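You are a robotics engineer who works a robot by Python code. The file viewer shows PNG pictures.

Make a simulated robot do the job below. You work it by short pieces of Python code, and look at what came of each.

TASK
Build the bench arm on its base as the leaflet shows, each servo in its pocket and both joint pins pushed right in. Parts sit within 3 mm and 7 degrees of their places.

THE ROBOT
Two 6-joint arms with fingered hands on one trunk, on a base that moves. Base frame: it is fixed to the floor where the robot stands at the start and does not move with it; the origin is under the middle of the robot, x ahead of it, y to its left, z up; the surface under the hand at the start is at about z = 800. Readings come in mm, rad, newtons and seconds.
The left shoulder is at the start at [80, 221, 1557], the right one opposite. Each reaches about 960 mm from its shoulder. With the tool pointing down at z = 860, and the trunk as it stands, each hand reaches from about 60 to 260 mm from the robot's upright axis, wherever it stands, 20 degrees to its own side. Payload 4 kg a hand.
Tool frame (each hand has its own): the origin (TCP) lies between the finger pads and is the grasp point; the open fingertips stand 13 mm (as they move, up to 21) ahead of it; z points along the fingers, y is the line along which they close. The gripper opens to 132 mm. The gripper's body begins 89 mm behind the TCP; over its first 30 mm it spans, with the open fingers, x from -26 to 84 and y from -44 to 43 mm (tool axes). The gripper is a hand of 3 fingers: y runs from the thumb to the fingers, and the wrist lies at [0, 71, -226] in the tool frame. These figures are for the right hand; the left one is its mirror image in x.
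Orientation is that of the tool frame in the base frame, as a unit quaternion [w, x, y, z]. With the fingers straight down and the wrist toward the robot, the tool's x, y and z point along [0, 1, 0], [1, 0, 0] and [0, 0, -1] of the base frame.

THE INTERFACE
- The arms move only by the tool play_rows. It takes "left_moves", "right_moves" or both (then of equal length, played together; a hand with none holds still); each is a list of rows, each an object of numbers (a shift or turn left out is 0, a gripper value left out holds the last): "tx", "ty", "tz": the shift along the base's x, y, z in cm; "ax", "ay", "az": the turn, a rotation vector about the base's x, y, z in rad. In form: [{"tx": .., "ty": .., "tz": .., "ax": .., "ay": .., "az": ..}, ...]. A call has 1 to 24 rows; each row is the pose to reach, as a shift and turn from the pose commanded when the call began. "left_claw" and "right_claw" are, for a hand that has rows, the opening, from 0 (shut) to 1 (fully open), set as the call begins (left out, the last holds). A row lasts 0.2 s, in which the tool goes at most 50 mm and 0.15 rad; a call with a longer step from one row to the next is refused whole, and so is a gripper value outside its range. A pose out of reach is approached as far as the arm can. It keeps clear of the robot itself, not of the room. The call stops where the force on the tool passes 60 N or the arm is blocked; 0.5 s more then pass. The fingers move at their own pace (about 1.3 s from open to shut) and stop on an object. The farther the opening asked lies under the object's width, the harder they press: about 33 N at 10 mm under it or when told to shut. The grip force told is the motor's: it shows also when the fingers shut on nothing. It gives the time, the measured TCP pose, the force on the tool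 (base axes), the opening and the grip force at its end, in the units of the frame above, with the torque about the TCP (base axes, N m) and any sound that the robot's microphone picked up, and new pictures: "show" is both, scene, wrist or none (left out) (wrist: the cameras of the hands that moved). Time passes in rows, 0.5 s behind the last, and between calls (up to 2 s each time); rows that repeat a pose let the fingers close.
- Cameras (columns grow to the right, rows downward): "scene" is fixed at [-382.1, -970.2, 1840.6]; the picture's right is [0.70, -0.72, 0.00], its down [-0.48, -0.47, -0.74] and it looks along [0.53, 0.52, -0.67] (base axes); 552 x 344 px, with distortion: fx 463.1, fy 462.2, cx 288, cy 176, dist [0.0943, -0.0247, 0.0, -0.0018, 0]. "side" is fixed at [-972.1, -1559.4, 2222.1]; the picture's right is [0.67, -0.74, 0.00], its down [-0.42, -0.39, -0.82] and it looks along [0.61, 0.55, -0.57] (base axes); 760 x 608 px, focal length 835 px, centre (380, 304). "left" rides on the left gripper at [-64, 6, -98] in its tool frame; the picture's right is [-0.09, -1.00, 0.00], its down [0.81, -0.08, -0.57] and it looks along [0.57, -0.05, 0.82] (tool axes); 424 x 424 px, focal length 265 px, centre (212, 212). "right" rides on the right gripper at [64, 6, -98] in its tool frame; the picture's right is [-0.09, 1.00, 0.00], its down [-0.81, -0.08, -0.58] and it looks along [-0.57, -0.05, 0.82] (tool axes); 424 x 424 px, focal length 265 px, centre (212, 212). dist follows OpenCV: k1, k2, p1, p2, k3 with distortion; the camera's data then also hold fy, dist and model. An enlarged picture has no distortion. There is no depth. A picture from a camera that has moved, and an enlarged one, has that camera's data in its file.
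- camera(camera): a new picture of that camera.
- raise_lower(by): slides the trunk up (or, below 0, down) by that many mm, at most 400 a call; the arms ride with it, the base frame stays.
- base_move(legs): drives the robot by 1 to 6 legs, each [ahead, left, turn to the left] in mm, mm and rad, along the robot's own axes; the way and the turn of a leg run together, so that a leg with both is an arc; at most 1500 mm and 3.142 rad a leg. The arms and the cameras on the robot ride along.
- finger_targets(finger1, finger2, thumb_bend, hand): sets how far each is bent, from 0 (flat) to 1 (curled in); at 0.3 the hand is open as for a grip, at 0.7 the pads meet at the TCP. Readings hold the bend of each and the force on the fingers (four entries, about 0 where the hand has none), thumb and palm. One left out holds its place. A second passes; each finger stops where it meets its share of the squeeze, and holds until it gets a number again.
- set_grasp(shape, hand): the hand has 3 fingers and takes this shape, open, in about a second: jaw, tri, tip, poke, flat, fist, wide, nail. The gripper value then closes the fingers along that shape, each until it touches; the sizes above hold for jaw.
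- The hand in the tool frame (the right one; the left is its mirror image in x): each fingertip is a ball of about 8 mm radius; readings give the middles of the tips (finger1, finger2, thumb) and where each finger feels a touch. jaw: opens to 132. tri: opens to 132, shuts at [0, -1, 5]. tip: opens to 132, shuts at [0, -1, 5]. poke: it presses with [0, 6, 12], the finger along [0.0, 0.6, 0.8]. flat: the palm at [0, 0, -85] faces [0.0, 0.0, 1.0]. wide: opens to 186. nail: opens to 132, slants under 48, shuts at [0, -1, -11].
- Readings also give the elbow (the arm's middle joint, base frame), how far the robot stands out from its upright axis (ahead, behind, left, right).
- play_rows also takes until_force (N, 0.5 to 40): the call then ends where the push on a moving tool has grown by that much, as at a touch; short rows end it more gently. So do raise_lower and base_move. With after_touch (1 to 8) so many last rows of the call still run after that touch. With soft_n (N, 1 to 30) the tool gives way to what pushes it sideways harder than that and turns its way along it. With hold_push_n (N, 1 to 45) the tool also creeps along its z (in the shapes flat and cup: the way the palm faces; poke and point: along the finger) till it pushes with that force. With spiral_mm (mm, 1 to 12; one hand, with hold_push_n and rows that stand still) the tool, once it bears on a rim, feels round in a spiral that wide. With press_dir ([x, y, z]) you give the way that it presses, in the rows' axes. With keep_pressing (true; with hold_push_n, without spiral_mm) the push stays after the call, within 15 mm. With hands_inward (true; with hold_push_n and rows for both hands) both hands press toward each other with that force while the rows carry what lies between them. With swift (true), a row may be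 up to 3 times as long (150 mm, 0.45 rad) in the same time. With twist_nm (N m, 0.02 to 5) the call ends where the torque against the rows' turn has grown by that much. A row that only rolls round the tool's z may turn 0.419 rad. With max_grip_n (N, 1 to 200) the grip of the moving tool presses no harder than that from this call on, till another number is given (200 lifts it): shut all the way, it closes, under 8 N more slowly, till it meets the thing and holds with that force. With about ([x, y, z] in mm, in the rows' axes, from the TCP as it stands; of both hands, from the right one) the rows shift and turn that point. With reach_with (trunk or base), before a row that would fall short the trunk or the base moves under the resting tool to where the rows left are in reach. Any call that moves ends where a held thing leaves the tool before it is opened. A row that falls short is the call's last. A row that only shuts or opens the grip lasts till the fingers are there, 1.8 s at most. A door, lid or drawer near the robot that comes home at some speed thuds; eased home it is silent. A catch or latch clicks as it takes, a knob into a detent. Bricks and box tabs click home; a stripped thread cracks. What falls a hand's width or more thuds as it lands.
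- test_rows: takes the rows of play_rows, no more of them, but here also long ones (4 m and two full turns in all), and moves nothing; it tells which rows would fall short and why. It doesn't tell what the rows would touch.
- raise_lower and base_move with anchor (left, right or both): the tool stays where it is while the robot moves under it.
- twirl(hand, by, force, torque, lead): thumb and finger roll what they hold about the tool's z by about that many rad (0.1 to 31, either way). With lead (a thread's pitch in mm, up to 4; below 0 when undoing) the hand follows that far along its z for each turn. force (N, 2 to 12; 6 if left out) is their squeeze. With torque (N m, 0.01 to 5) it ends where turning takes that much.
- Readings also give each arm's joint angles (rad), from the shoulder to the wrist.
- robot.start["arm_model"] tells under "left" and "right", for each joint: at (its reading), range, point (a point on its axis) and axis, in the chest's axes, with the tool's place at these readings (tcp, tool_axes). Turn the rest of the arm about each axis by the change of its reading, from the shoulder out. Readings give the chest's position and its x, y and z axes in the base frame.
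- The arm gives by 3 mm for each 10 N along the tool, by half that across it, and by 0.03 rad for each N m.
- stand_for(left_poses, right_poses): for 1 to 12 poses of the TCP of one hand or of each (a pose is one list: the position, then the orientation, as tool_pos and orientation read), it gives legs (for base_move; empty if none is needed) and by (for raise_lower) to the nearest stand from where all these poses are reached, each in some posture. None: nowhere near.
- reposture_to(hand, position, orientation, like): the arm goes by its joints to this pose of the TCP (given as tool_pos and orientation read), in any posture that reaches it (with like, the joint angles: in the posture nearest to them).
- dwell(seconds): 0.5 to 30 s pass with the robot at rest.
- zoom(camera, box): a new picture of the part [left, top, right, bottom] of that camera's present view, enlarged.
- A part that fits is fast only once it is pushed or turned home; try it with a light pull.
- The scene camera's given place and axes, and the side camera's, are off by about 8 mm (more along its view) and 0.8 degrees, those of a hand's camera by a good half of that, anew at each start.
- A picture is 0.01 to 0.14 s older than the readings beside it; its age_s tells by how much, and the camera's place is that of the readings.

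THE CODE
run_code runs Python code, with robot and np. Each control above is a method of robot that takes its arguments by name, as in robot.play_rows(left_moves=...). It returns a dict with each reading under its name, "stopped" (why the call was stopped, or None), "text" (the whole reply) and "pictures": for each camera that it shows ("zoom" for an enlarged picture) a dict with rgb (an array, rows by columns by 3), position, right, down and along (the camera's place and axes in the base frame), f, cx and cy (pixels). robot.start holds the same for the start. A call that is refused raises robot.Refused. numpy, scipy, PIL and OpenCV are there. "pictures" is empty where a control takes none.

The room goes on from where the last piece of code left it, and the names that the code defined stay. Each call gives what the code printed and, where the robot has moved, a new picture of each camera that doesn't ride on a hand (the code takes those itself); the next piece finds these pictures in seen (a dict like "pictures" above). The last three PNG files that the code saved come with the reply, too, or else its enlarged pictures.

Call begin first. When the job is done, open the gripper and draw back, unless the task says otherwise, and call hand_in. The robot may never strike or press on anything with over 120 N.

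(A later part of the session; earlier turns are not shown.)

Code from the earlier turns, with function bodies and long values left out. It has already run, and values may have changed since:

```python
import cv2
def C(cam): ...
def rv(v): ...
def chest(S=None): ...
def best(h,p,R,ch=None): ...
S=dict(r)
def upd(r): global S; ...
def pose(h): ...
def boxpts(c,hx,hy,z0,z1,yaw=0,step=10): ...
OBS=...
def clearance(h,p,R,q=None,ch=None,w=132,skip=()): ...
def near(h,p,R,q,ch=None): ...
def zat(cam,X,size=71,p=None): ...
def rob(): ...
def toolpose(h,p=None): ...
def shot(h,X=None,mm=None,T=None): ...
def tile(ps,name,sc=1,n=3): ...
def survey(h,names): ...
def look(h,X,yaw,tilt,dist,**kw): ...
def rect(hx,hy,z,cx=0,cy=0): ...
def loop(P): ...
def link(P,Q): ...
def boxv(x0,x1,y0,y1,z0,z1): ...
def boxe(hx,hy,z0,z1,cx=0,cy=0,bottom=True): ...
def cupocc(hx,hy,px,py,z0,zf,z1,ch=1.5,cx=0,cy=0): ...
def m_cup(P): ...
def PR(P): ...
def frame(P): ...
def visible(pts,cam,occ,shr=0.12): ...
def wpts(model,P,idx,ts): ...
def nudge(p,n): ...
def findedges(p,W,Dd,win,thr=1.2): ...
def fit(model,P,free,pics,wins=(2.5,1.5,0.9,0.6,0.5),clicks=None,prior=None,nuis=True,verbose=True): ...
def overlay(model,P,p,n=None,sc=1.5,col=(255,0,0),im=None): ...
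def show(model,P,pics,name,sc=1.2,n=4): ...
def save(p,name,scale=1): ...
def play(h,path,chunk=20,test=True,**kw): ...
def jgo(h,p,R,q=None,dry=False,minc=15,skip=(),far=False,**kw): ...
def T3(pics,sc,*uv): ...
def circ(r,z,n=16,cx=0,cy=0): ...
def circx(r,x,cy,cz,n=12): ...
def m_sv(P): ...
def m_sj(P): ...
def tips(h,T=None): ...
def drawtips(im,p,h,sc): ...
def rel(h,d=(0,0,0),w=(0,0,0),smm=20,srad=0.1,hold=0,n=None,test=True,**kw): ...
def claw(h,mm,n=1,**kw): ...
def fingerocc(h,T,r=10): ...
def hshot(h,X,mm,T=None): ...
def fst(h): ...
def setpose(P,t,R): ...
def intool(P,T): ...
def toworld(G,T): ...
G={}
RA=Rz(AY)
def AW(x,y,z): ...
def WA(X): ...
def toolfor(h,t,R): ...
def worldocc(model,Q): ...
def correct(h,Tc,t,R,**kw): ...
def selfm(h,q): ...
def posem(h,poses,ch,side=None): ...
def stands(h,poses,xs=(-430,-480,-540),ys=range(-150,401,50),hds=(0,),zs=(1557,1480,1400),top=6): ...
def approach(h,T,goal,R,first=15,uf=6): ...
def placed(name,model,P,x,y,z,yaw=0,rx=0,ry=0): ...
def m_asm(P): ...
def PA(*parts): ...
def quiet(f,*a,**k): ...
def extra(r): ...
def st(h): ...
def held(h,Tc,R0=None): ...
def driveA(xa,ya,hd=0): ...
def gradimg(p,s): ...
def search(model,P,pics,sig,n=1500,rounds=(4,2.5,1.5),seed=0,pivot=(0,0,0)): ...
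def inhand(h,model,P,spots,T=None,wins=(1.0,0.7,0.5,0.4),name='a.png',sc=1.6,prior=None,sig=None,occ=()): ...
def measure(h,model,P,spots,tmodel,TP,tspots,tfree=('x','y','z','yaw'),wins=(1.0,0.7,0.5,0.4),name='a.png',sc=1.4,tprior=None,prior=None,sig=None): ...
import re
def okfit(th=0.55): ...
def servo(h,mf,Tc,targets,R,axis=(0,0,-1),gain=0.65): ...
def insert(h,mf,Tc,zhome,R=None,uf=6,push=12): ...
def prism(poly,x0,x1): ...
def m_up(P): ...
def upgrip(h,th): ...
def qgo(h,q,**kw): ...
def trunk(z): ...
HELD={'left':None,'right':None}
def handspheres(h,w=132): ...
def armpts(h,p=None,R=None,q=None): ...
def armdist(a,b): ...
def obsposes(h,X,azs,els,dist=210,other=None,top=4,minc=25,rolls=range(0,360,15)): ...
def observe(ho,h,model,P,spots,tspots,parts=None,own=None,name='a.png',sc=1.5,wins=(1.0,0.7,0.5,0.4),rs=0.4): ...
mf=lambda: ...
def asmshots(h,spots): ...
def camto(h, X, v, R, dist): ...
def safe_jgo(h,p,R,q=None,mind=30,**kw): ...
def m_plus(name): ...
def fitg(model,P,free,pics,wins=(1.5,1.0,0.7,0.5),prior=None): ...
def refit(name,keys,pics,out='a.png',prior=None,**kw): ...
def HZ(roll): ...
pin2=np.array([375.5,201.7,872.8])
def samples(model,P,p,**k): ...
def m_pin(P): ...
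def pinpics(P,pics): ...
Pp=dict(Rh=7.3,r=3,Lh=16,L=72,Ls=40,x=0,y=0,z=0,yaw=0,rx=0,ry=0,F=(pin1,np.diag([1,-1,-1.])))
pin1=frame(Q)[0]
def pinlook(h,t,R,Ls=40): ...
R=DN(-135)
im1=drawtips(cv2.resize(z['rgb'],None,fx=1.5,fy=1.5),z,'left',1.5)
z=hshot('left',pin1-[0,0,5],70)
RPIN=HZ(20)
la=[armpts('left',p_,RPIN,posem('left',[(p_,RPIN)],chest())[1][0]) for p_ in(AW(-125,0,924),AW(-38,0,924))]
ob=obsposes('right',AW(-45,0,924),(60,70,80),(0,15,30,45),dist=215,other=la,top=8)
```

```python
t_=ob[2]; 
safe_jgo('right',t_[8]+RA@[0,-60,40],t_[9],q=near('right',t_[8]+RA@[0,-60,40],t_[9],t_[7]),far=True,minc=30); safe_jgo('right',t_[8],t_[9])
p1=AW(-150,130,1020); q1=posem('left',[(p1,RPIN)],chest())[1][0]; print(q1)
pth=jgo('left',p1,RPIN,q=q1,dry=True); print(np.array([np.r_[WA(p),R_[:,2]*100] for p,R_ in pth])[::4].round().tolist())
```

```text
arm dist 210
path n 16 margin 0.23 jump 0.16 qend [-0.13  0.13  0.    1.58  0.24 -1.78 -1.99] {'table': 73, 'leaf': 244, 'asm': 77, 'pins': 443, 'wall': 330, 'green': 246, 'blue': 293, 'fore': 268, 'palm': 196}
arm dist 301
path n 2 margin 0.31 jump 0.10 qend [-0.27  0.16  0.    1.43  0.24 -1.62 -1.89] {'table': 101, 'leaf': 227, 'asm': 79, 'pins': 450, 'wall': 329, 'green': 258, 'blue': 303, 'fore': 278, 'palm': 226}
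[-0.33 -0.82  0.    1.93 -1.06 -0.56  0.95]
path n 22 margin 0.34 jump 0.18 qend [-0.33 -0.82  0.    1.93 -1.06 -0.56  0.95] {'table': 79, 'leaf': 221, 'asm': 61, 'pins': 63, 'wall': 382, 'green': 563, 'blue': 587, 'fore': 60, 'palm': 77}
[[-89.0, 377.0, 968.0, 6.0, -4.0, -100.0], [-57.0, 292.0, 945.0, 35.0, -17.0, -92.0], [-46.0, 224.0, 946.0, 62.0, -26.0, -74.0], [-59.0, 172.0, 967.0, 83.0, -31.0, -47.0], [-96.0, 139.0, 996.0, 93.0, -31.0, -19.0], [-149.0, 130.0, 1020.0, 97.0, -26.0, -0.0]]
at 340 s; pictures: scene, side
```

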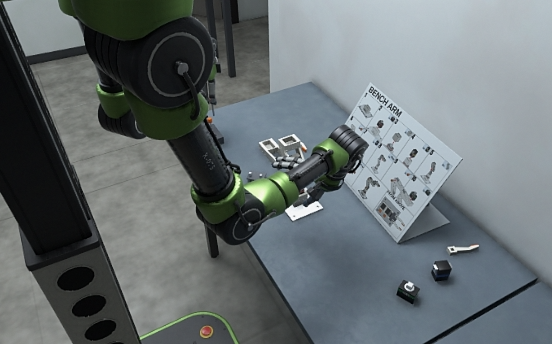

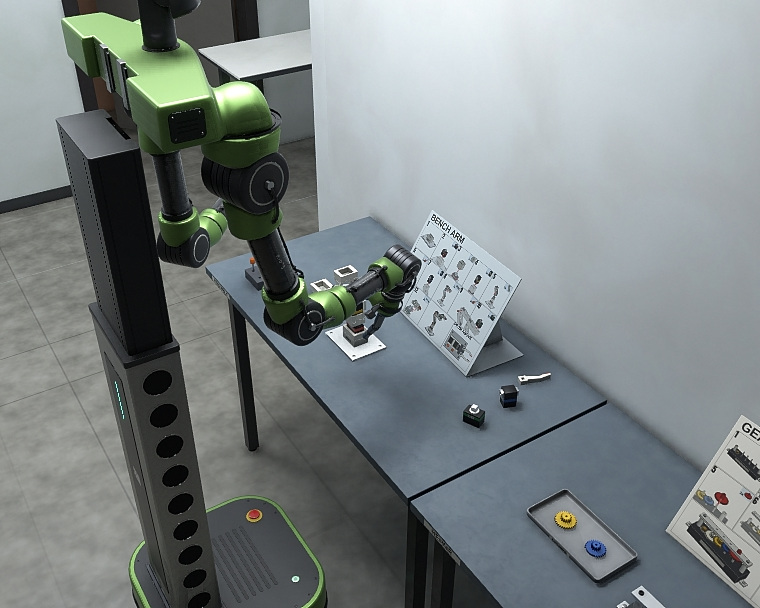

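```python
jgo('left',p1,RPIN,q=q1,far=True); fst('left')
safe_jgo('left',AW(-128,0,924)-RPIN@[1.3,3.2,0],RPIN,mind=25); upd(robot.dwell(seconds=0.5)); st('left'); fst('left')
zo=hshot('right',AW(-75,0,924),130); zl=hshot('left',AW(-80,0,924),70)
tile([zo,zl],'a.png',2); tile([C('right'),C('left')],'b.png',1.3)
```

```text
path n 22 margin 0.34 jump 0.18 qend [-0.33 -0.82  0.    1.93 -1.06 -0.56  0.95] {'table': 79, 'leaf': 221, 'asm': 61, 'pins': 63, 'wall': 382, 'green': 563, 'blue': 587, 'fore': 60, 'palm': 77}
  fingers [7.2, 11.2, 0.0, 0.0, 11.9, 0.1] [[-11.8, 6.8, 5.5], [12.0, 10.6, 4.3], [-0.1, -11.1, 2.5]] w 7.6 gf 13.7 F [0.1, -0.1, 0.5]
arm dist 77
path n 5 margin 0.42 jump 0.17 qend [-1.14 -0.41  0.    1.43 -1.04 -1.15  1.51] {'table': 62, 'leaf': 265, 'asm': 26, 'pins': 268, 'wall': 443, 'green': 432, 'blue': 471, 'fore': 158, 'palm': 93}
left pos [ 236.5 -219.5  920.1] A [-126.67   -0.5   920.1 ] yaw -104.6 z [0.968, -0.249, 0.001] F_A [-0.91 -0.86  0.3 ] T [-0.02, 0.02, -0.01] w 7.6 gf 13.9 q [-1.18 -0.41  0.    1.44 -1.03 -1.18  1.52]
  fingers [7.2, 11.3, 0.1, 0.0, 11.7, 0.0] [[-12.1, 7.1, 4.1], [12.0, 10.6, 4.3], [-0.1, -11.1, 2.5]] w 7.6 gf 13.9 F [-1.1, -0.6, 0.3]
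at 348 s; pictures: scene, side, a.png, b.png
```

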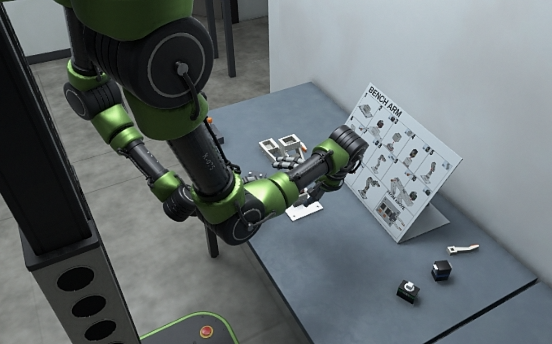

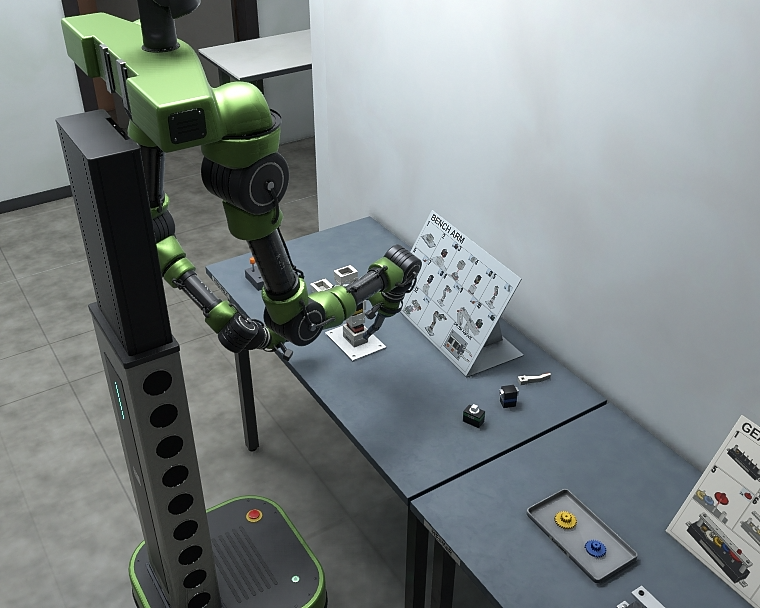

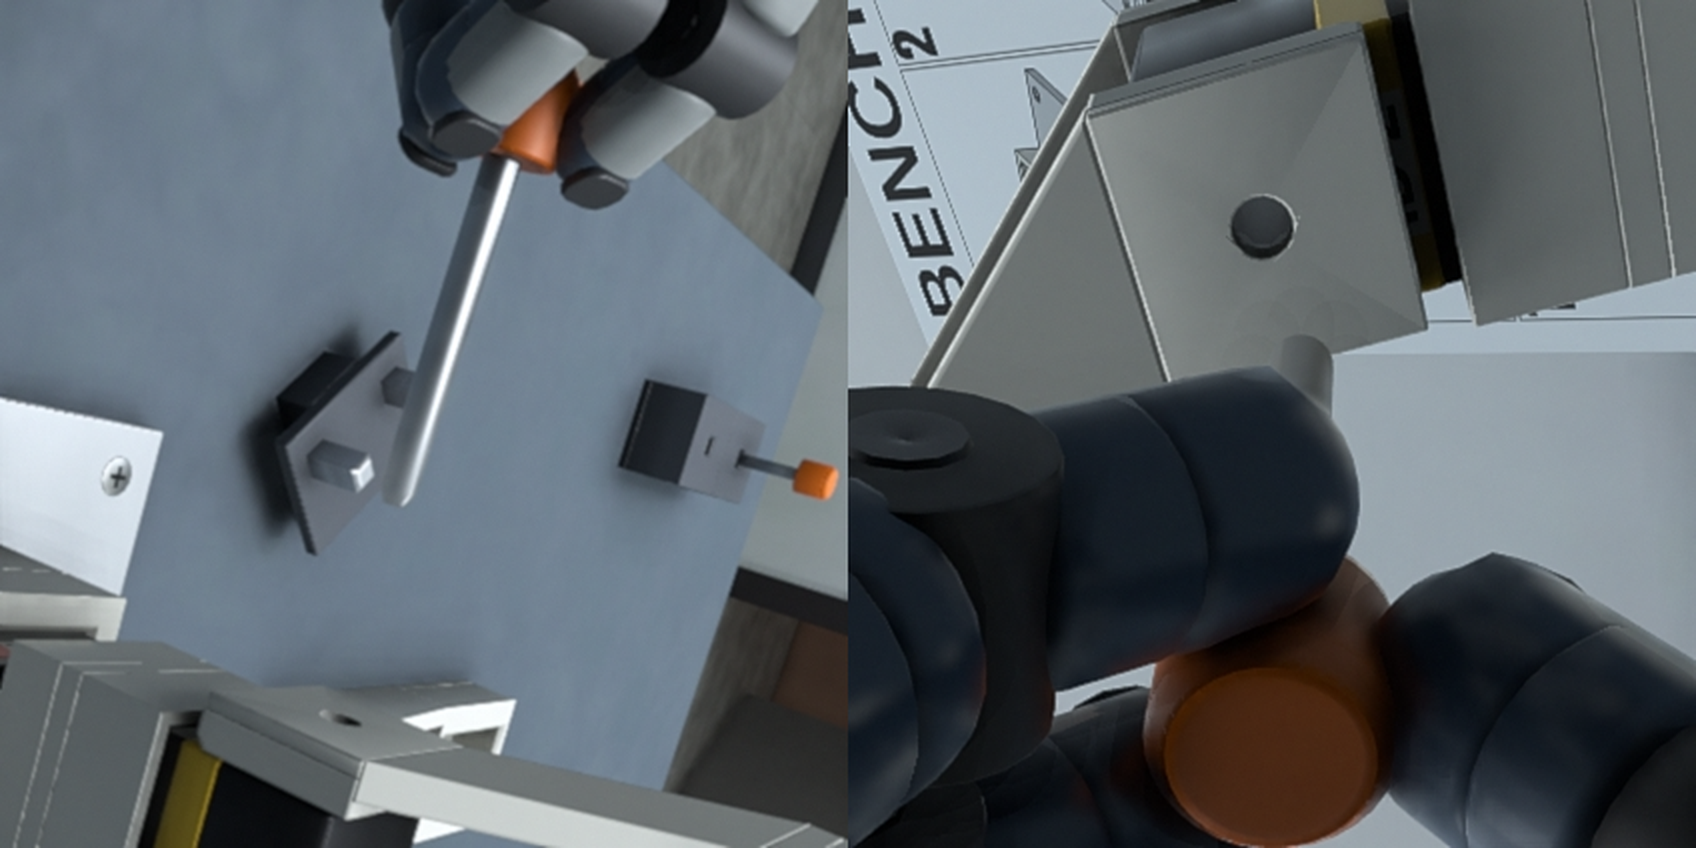

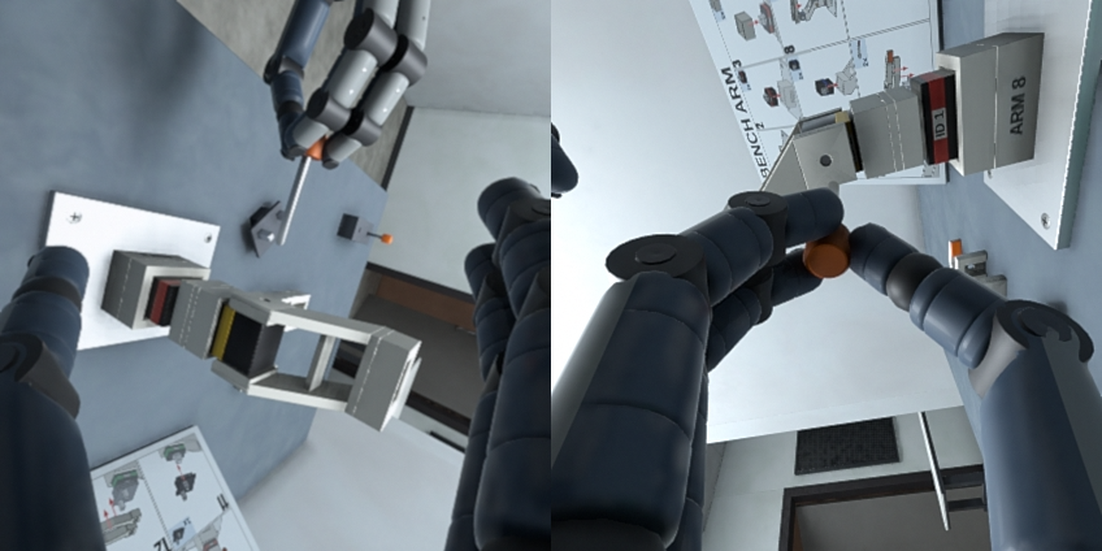

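```python
NPE=34
def m_pin(P):
    t,R=frame(P); E=[]; Rh,r,Lh,L=P['Rh'],P['r'],P['Lh'],P['L']; c=P.get('c',2.0); ct=P.get('ct',1.6)
    pt=lambda rr,a,z: np.array([rr*np.cos(a),rr*np.sin(a),z])
    for cam in P['cams']:
        v=R.T@(cam-t); d=np.hypot(v[0],v[1]); a0=np.arctan2(v[1],v[0])
        for s in(-1,1):
            a=a0+s*np.arccos(min(1,r/d)); E.append((pt(r,a,Lh+1),pt(r,a,min(P.get('Ls',999),L-ct))))
            a=a0+s*np.arccos(min(1,Rh/d)); E.append((pt(Rh,a,c),pt(Rh,a,Lh-c)))
        for rr,ze,sg,cc in((r,L,1,ct),(Rh,Lh,1,c),(Rh,0,-1,c)):
            dz=(v[2]-ze)*sg; A=np.linspace(-1.35,1.35,11)+(0 if dz<0 else np.pi)
            ph=np.arctan2(np.abs(d*np.cos(A)-rr),abs(dz)); pts=[pt(rr-cc+cc*np.cos(f),a0+a,ze+sg*(-cc+cc*np.sin(f))) for a,f in zip(A,ph)]
            E+=list(zip(pts[:-1],pts[1:]))
    return E,[np.vstack([circ(Rh-2.2,0.2),circ(Rh-.35,2),circ(Rh-.35,Lh-2),circ(Rh-2.2,Lh-0.2)])]
def anchor(h,T,tspots,occ=(),parts=(),ims=None):
    """tool pose corrected so that the assembly is seen where it is"""
    TP=PA(*parts); tt,tR=frame(TP); c=np.array(tspots[0][0],float); U=dict(TP,x=0,y=0,z=0,yaw=0,rx=0,ry=0,F=(tt,tR))
    ts=[hshot(h,AW(*c_),mm,T) for c_,mm in tspots]
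    for z in ts: z['occ']=z['occ']+list(occ)
    U=search(m_asm,U,ts,dict(x=1,y=1,z=1),n=300)
    U=fit(m_asm,U,['x','y','z','yaw'],ts,nuis=False,wins=(1,0.7,0.5,0.4),prior={'x':(0,0.8),'y':(0,0.8),'z':(0,0.8),'yaw':(0,0.12)})
    if ims is not None: ims+=[overlay(m_asm,U,z,None,1.1,(0,255,0)) for z in ts]
    ut,uR=frame(U); Rc=tR@uR.T; return (Rc@(T[0]-(ut+uR@c))+tt+tR@c,Rc@T[1])
def pinmeasure(hole,free=('x','y','z','rx','ry'),sig=0.7,name='a.png',ho='right',h='left',ospot=(0,0,-15),sspot=(-26,0,-15)):
    global Pp
    ims=[]; hole=np.array(hole,float); T=toolpose(h); t,R=toworld(G[h],T); fo=fingerocc(h,T,r=9)
    pinocc=[np.vstack([circ(9,0),circ(9,17)])@R.T+t,np.vstack([circ(4.5,0),circ(4.5,75)])@R.T+t]
    T=anchor(h,T,[(hole+sspot,80)],pinocc,ims=ims); To=anchor(ho,toolpose(ho),[(hole+ospot,100)],fo+pinocc,ims=ims)
    t,R=toworld(G[h],T); fo=fingerocc(h,T,r=9); ao=worldocc(m_asm,PA())
    zs=[hshot(h,t+R@[0,0,25],62,T),hshot(ho,t+R@[0,0,38],85,To)]; zs[0]['occ']=fo+ao; zs[1]['occ']=zs[1]['occ']+fo+ao
    Q,pp_=pinpics(dict(Pp,F=(t,R),x=0,y=0,z=0,rx=0,ry=0,Ls=999),zs)
    Q=search(m_pin,Q,pp_,dict(x=sig,y=sig,z=sig,rx=sig*1.3,ry=sig*1.3),n=1200 if sig>1 else 500,pivot=(0,0,8))
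    Q=fit(m_pin,Q,list(free),pp_,wins=(1,0.7,0.5,0.4),nuis=False,prior=dict(x=(0,1),y=(0,1),z=(0,1),rx=(0,3),ry=(0,3)))
    for k in('L','Lh','ct','c'):
        if k in free: Pp[k]=Q[k]
    G[h]=intool(Q,T); t,R=frame(Q); a=R[:,2]@RA
    if name: tile([overlay(m_pin,Q,z,None,1.1) for z in pp_]+ims,name,1,4)
    pinmeasure.s='tip-hole %s head %s tilt y %.2f z %.2f'%(WA(t+R[:,2]*Pp['L'])-hole,WA(t)-hole,np.degrees(a[1]),np.degrees(a[2])); print(pinmeasure.s,'G',G[h][0],G[h][1][:,2]*57.3)
    return T
Pp.update(L=72,ct=1.6,c=2.0); H1=(0,0,924.0)
Tc=pinmeasure(H1,free=('x','y','z','rx','ry','L'),sig=1.5)
```

```text
x=0.68±0.27 y=-0.05±0.06 z=0.94±0.03 yaw=0.08±0.08 | inl ['346/500'] | nuis max 0.0
x=0.17±0.05 y=0.78±0.10 z=0.22±0.08 yaw=-0.17±0.06 | inl ['548/705'] | nuis max 0.0
x=0.06±0.20 y=-0.26±0.23 z=-1.03±0.23 rx=2.60±0.24 ry=0.71±0.25 L=69.16±0.37 | inl ['22/25', '41/87'] | nuis max 0.0
tip-hole [-62.25   2.32  -3.23] head [-131.33    0.15   -0.65] tilt y 1.80 z -2.14 G [ 1.36  2.94 -3.53] [ 0.71 -2.6  57.24]
at 348 s; pictures: a.png
```

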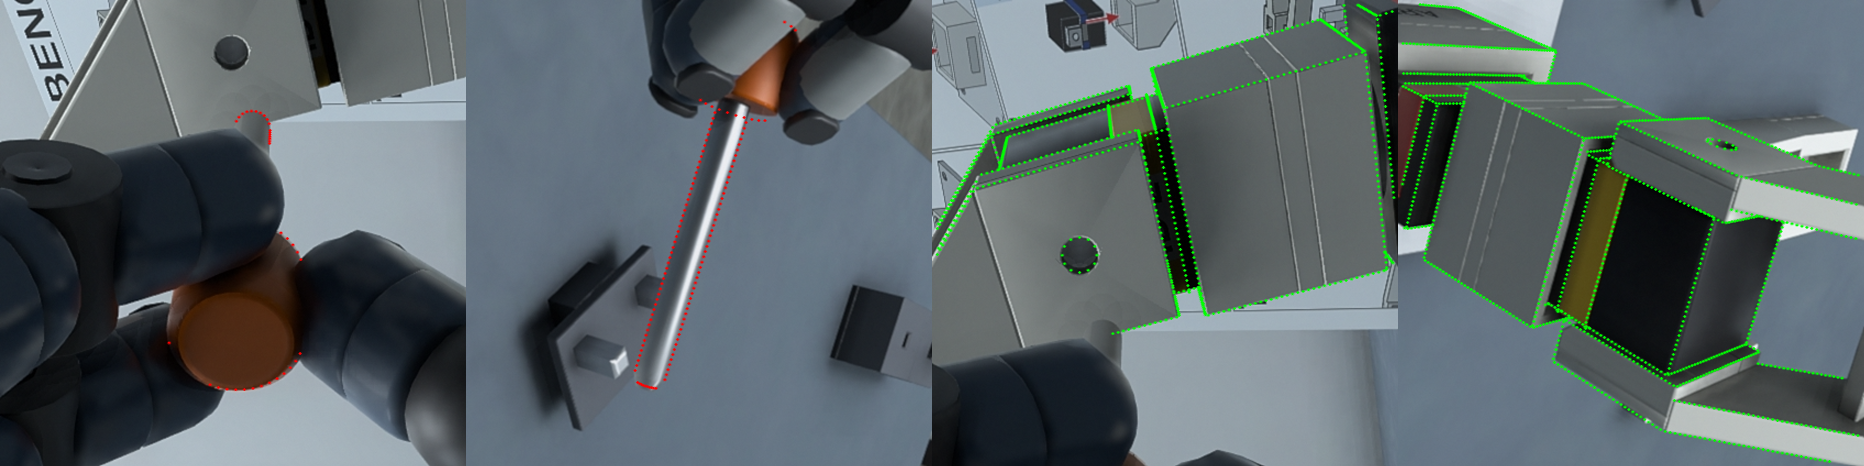

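```python
t,R=toworld(G['left'],Tc); To=toolpose('right')
z1=hshot('right',t+R@[0,0,55],40,To); z2=hshot('right',t+R@[0,0,15],40,To)
def enh(im,g=2.5):
    im=np.asarray(im,float); m=np.median(im); return np.clip((im-m)*g+128,0,255).astype(np.uint8)
tile([enh(z1['rgb']),enh(z2['rgb'],1.8)],'a.png',2); print(z1['f'],np.linalg.norm(t+R@[0,0,55]-z1['position']))
```

```text
1580.5 213.3703623065946
at 348 s; pictures: a.png
```

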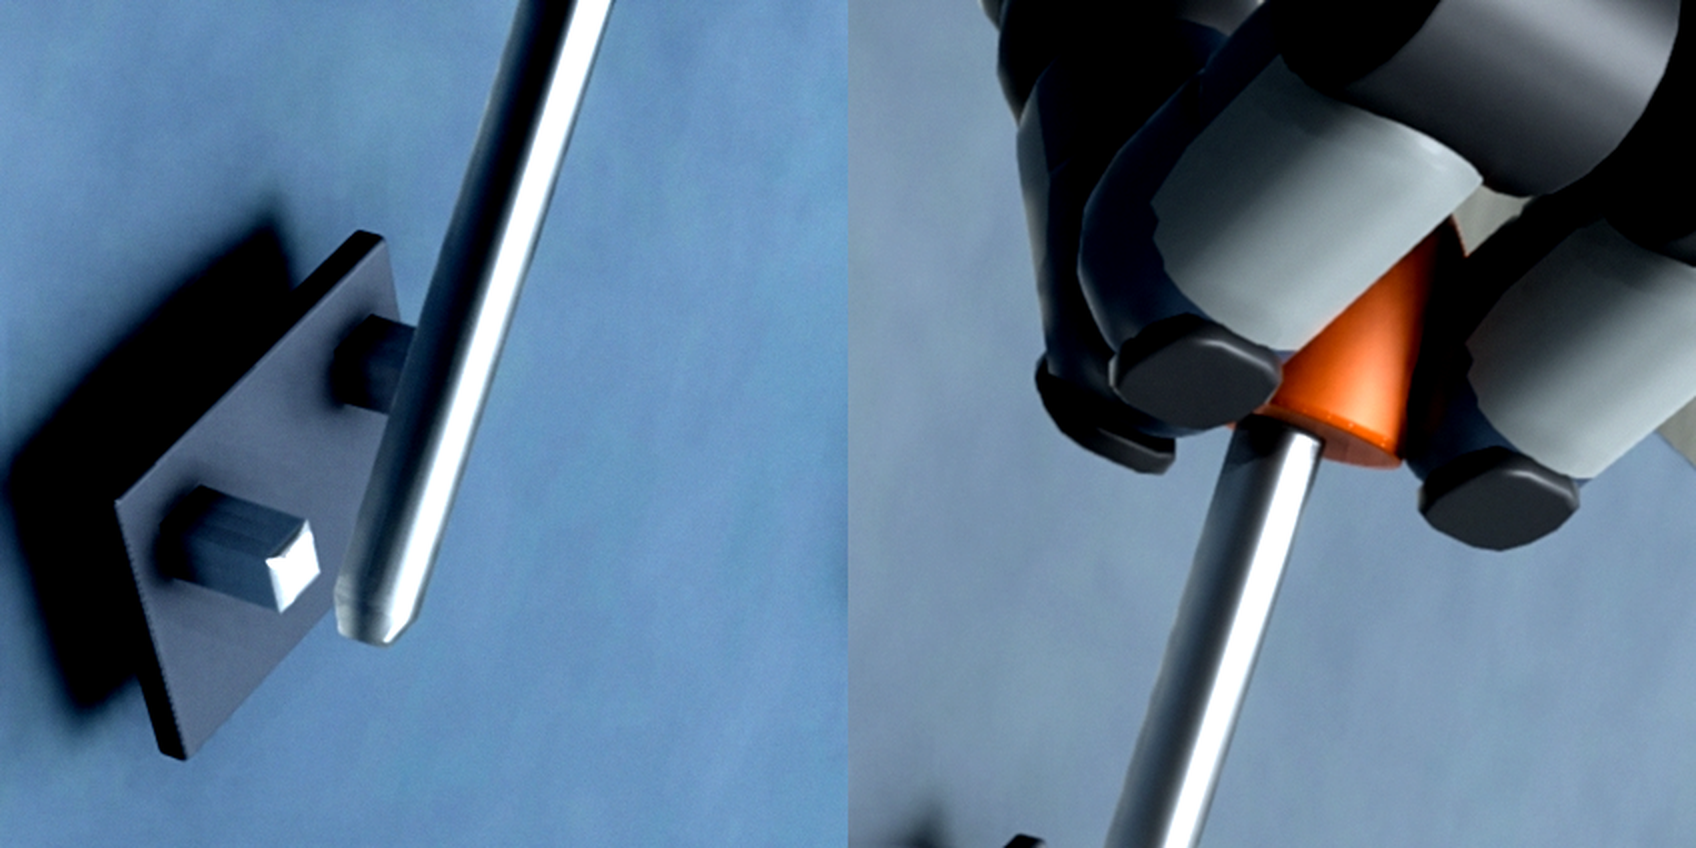

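```python
def chroma(z):
    a=cv2.GaussianBlur(np.asarray(z['rgb'],np.float32),(0,0),0.7); c=(a[...,2]-a[...,0])/(a[...,2]+a[...,0]+20); c=np.clip(c,-0.1,0.25)
    g=((c+0.1)/0.35*15.5)**2; q={k:v for k,v in z.items() if k!='g' and not k.startswith('gr')}; q['rgb']=np.repeat(np.clip(g,0,255)[...,None],3,2).astype(np.uint8); q['orig']=z['rgb']; return q
def m_pin(P):
    t,R=frame(P); E=[]; Rh,r,Lh,L=P['Rh'],P['r'],P['Lh'],P['L']; c=2.0
    pt=lambda rr,a,z: np.array([rr*np.cos(a),rr*np.sin(a),z])
    for cam in P['cams']:
        v=R.T@(cam-t); d=np.hypot(v[0],v[1]); a0=np.arctan2(v[1],v[0])
        for s in(-1,1):
            a=a0+s*np.arccos(min(1,r/d)); E.append((pt(r,a,Lh+1),pt(r,a,min(P.get('Ls',999),L-3))))
            a=a0+s*np.arccos(min(1,Rh/d)); E.append((pt(Rh,a,c),pt(Rh,a,Lh-.5)))
        for rr,ze,sg,cc,ca in((r,L,1,1.4,3.0),(Rh,Lh,1,0.5,0.5),(Rh,0,-1,c,c)):
            dz=(v[2]-ze)*sg; A=np.linspace(-1.35,1.35,11)+(0 if dz<0 else np.pi)
            ph=np.arctan2(ca*np.abs(d*np.cos(A)-rr),cc*abs(dz)); pts=[pt(rr-cc+cc*np.cos(f),a0+a,ze+sg*(-ca+ca*np.sin(f))) for a,f in zip(A,ph)]
            E+=list(zip(pts[:-1],pts[1:]))
    return E,[np.vstack([circ(Rh-2.2,0.2),circ(Rh-.35,2),circ(Rh-.35,Lh-.6)])]
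def pinmeasure(hole,free=('x','y','z','rx','ry'),sig=0.7,name='a.png',ho='right',h='left',ospot=(0,0,-15),sspot=(-26,0,-15),ch=True):
    ims=[]; hole=np.array(hole,float); T=toolpose(h); t,R=toworld(G[h],T); fo=fingerocc(h,T,r=9)
    pinocc=[np.vstack([circ(9,0),circ(9,17)])@R.T+t,np.vstack([circ(4.5,0),circ(4.5,75)])@R.T+t]
    T=anchor(h,T,[(hole+sspot,80)],pinocc,ims=ims); To=anchor(ho,toolpose(ho),[(hole+ospot,100)],fo+pinocc,ims=ims)
    t,R=toworld(G[h],T); fo=fingerocc(h,T,r=8.5); ao=worldocc(m_asm,PA())
    zs=[hshot(h,t+R@[0,0,25],50,T),hshot(ho,t+R@[0,0,40],72,To)]; zs[0]['occ']=fo+ao; zs[1]['occ']=zs[1]['occ']+fo+ao
    if ch: zs[1]=chroma(zs[1])
    Q,pp_=pinpics(dict(Pp,F=(t,R),x=0,y=0,z=0,rx=0,ry=0,Ls=999),zs)
    Q=search(m_pin,Q,pp_,dict(x=sig,y=sig,z=sig,rx=sig*1.3,ry=sig*1.3),n=1200 if sig>1 else 500,pivot=(0,0,8))
    Q=fit(m_pin,Q,list(free),pp_,wins=(1,0.7,0.5,0.4),nuis=False,prior=dict(x=(0,1),y=(0,1),z=(0,1),rx=(0,3),ry=(0,3)))
    for k in('L','Lh'):
        if k in free: Pp[k]=Q[k]
    G[h]=intool(Q,T); t,R=frame(Q); a=R[:,2]@RA
    if name: tile([overlay(m_pin,Q,z,None,1.45) for z in pp_+[dict(pp_[1],rgb=pp_[1].get('orig',pp_[1]['rgb']))]],name,1,3)
    pinmeasure.ims=ims
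    pinmeasure.s='tip-hole %s head %s tilt y %.2f z %.2f'%(WA(t+R[:,2]*Pp['L'])-hole,WA(t)-hole,np.degrees(a[1]),np.degrees(a[2])); print(pinmeasure.s,'G',G[h][0],G[h][1][:,2]*57.3)
    return T
Pp.update(L=70,Lh=14.5)
Tc=pinmeasure(H1,free=('x','y','z','rx','ry','L','Lh'),sig=1.2)
```

```text
x=0.73±0.27 y=-0.04±0.06 z=0.95±0.03 yaw=0.08±0.08 | inl ['341/497'] | nuis max 0.0
x=0.18±0.05 y=0.79±0.10 z=0.21±0.08 yaw=-0.17±0.06 | inl ['551/705'] | nuis max 0.0
x=-0.26±0.29 y=-0.15±0.30 z=-0.44±0.51 rx=-0.08±0.29 ry=0.17±0.30 L=70.29±0.52 Lh=15.34±0.60 | inl ['23/28', '76/84'] | nuis max 0.0
tip-hole [-61.62   2.3   -3.34] head [-131.83   -0.08   -0.87] tilt y 1.94 z -2.01 G [ 1.1   2.81 -3.98] [ 0.88 -2.52 57.24]
at 348 s; pictures: a.png
```

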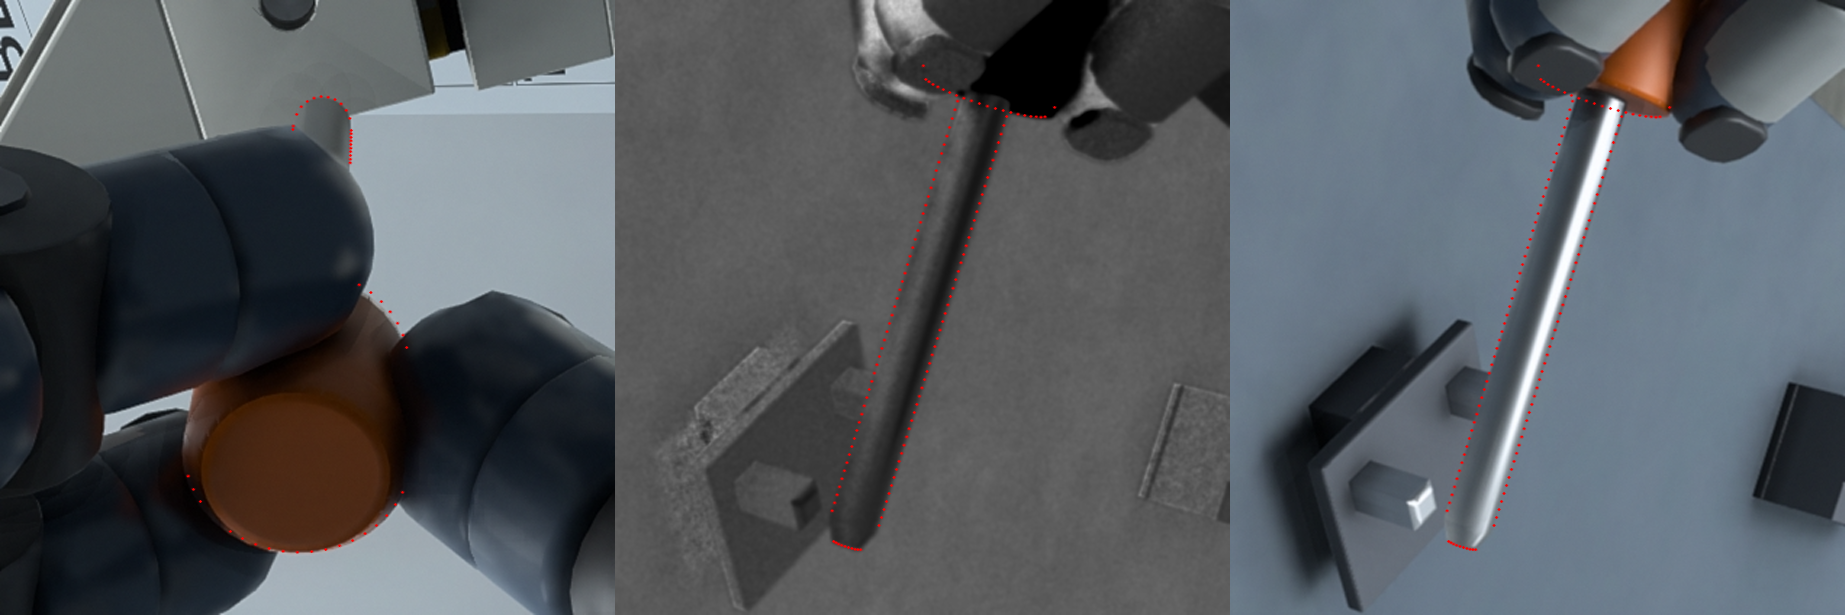

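```python
def pinservo(Tc,hole,gaps,gain=0.7,h='left',**kw):
    for gap in gaps:
        t,R=toworld(G[h],Tc); a=R[:,2]; w=np.cross(a,RA[:,0]); w*=0.85 if np.linalg.norm(w)<0.02 else 1
        tip=t+a*Pp['L']; e=AW(hole[0]-26.5-gap,hole[1],hole[2])-tip; lat=e-RA[:,0]*(e@RA[:,0]); g=gain if np.linalg.norm(lat)<2.5 else 0.9
        newtip=tip+e-lat*(1-g); d=newtip-rv(w)@(tip-Tc[0])-Tc[0]
        rel(h,d,w,hold=2,smm=8,until_force=3); stop=S['stopped']
        Tc=quiet(pinmeasure,hole,h=h,**kw); print(pinmeasure.s,re.findall(r"'\d+/\d+'",quiet.out),'F',np.array(S[h+'_wrist_force'])@RA)
        if stop or not okfit(0.5): print('HALT'); break
    return Tc
Tc=pinservo(Tc,H1,[20,10,5,3]); fst('left')
```

```text
tip-hole [-47.03   0.66  -0.48] head [-117.31    0.69    0.05] tilt y -0.03 z -0.44 ["'355/496'", "'555/706'", "'24/28'", "'76/84'"] F [-0.37  0.63  0.5 ]
tip-hole [-35.67   1.52  -0.65] head [-105.95    1.5    -0.77] tilt y 0.02 z 0.10 ["'362/479'", "'540/700'", "'26/29'", "'74/84'"] F [0.29 0.08 0.7 ]
tip-hole [-31.27  -0.58   0.06] head [-101.56   -0.78    0.12] tilt y 0.16 z -0.05 ["'359/471'", "'536/692'", "'26/28'", "'75/84'"] F [-0.02 -0.32 -0.3 ]
tip-hole [-28.86   0.16  -0.54] head [-99.15   0.04  -0.47] tilt y 0.10 z -0.06 ["'362/466'", "'537/687'", "'27/29'", "'70/83'"] F [ 0.57 -0.99 -0.4 ]
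  fingers [7.3, 11.4, 0.0, 0.0, 11.7, 0.1] [[-12.1, 7.1, 4.1], [12.0, 10.6, 4.3], [-0.1, -11.1, 2.5]] w 7.6 gf 14.0 F [0.3, -1.1, -0.4]
at 352 s; pictures: scene, side, a.png
```

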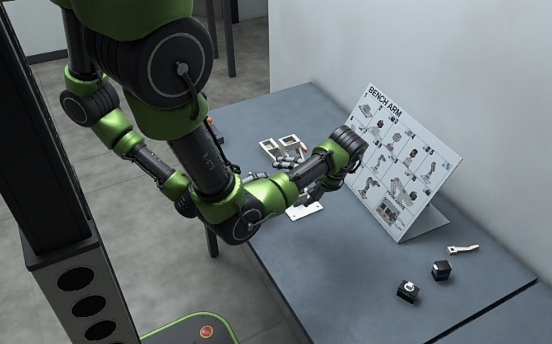

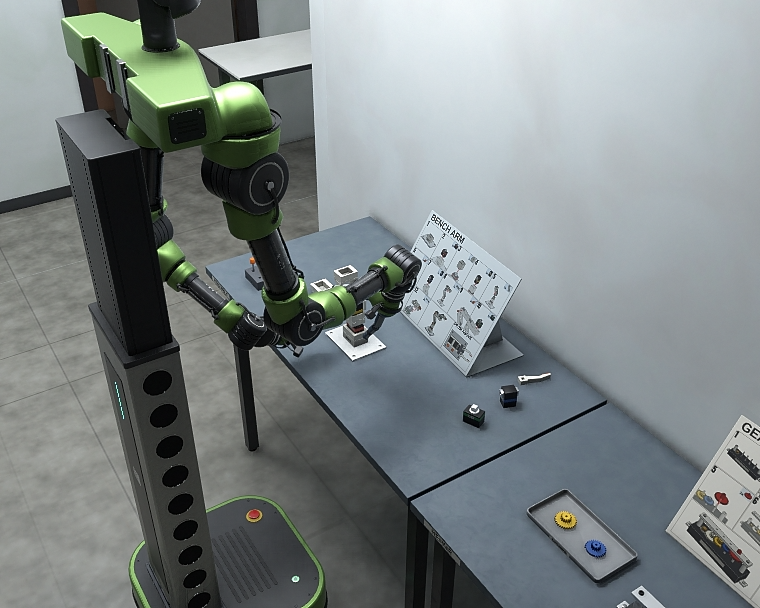

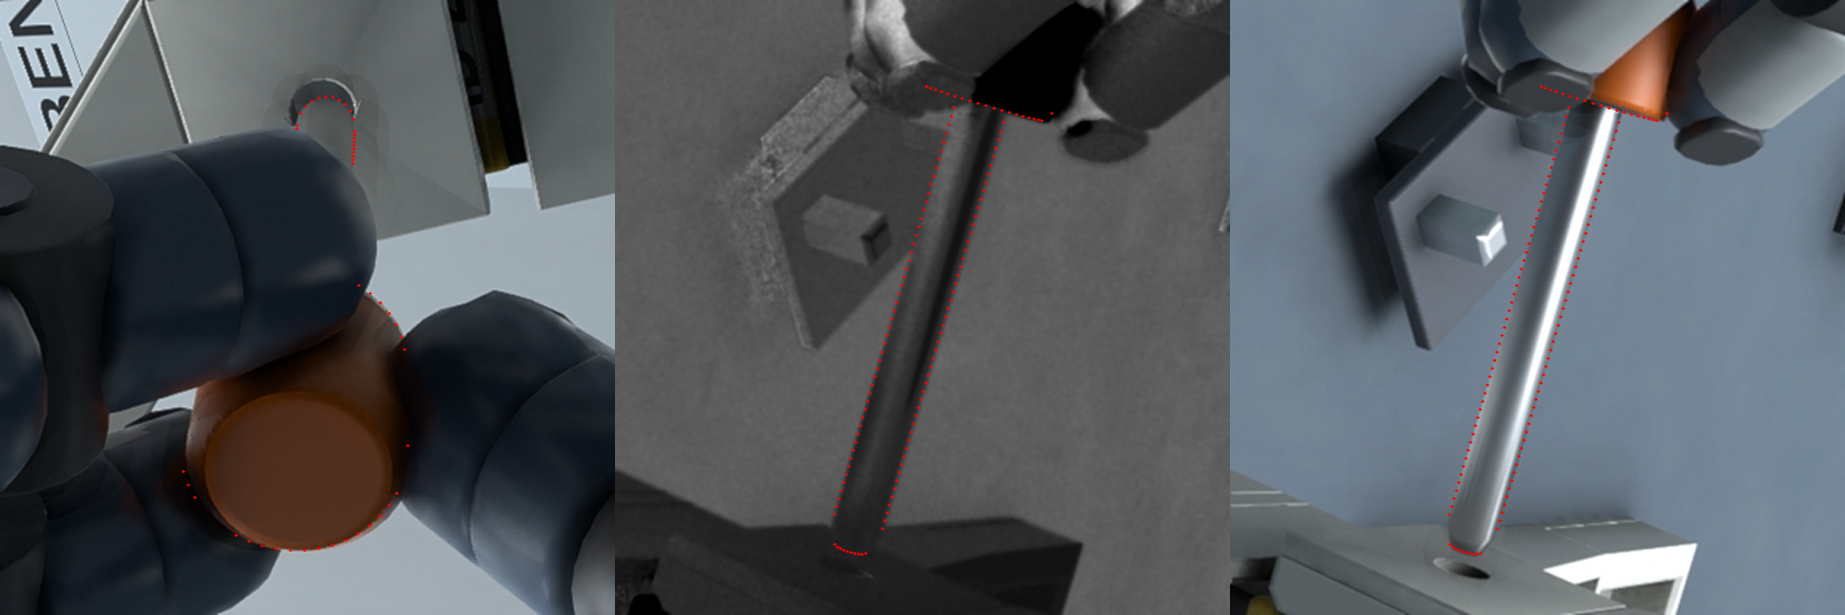

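```python
rel('left',RA@[12,0,0.3],smm=1.5,until_force=4); st('left')
Tc=quiet(pinmeasure,H1); print(pinmeasure.s,re.findall(r"'\d+/\d+'",quiet.out))
```

```text
left pos [ 277.2 -230.   921. ] A [-84.64  -0.22 921.  ] yaw -112.7 z [0.959, -0.282, 0.042] F_A [ 0.66 -0.14 -0.9 ] T [0.0, -0.03, 0.04] w 7.6 gf 14.2 q [-0.94 -0.36  0.    1.38 -1.17 -0.98  1.45]
tip-hole [-18.67   0.47  -0.1 ] head [-88.95  -0.06   0.4 ] tilt y 0.44 z -0.41 ["'362/468'", "'543/687'", "'13/18'", "'61/68'"]
at 354 s; pictures: scene, side, a.png
```

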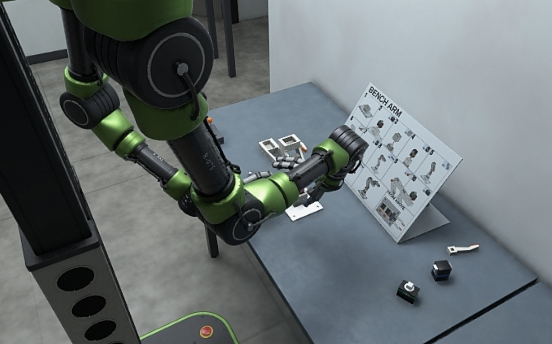

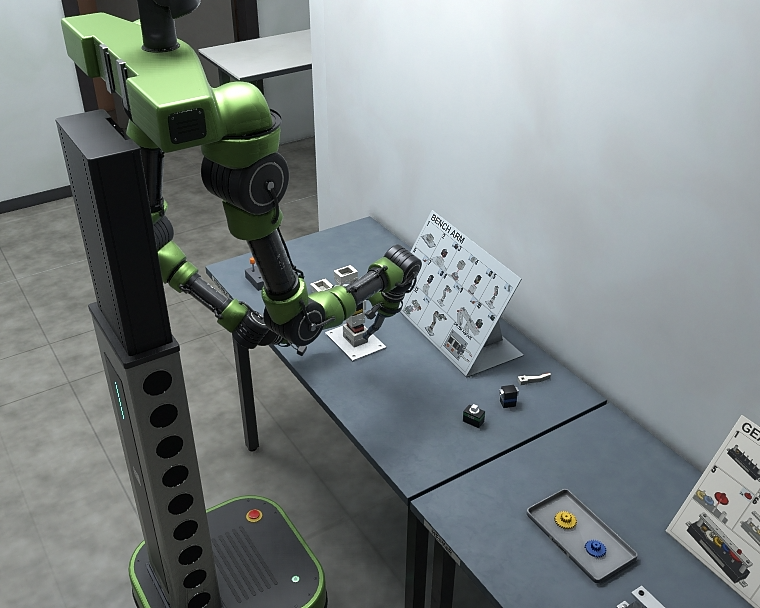

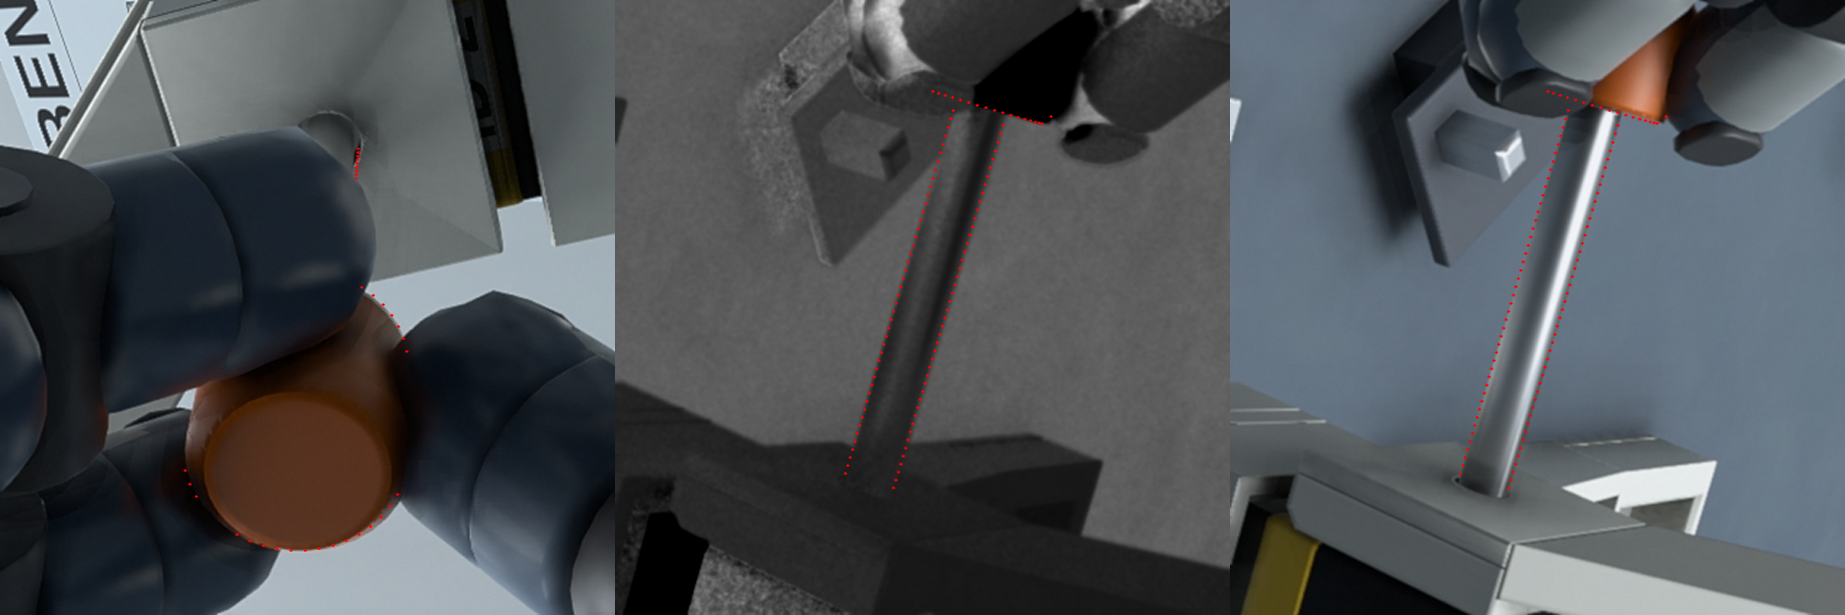

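```python
rel('left',RA@[20,0,0],smm=2,until_force=5); st('left')
if not S['stopped']: rel('left',RA@[22,0,0],smm=2,until_force=5); st('left')
fst('left')
tile([hshot('right',AW(-30,0,924),60),hshot('right',AW(0,0,924),110),hshot('left',AW(-35,0,924),55)],'a.png',1.45)
```

```text
left pos [ 297.3 -236.1  921.8] A [-63.65  -0.96 921.8 ] yaw -113.1 z [0.958, -0.284, 0.043] F_A [ 0.34  0.3  -0.3 ] T [-0.01, 0.0, -0.01] w 7.3 gf 13.8 q [-0.85 -0.34  0.    1.36 -1.19 -0.91  1.4 ]
left pos [ 318.5 -240.9  921. ] A [-41.93  -0.17 921.  ] yaw -113.0 z [0.958, -0.285, 0.042] F_A [-0.46 -0.22 -0.2 ] T [-0.02, 0.01, -0.02] w 6.5 gf 14.2 q [-0.77 -0.3   0.    1.33 -1.21 -0.85  1.36]
  fingers [7.5, 11.7, 0.0, 0.1, 11.9, 0.1] [[-12.2, 7.1, 5.2], [12.0, 10.6, 4.3], [-0.1, -11.1, 2.5]] w 6.5 gf 14.2 F [-0.5, -0.1, -0.2]
at 359 s; pictures: scene, side, a.png
```

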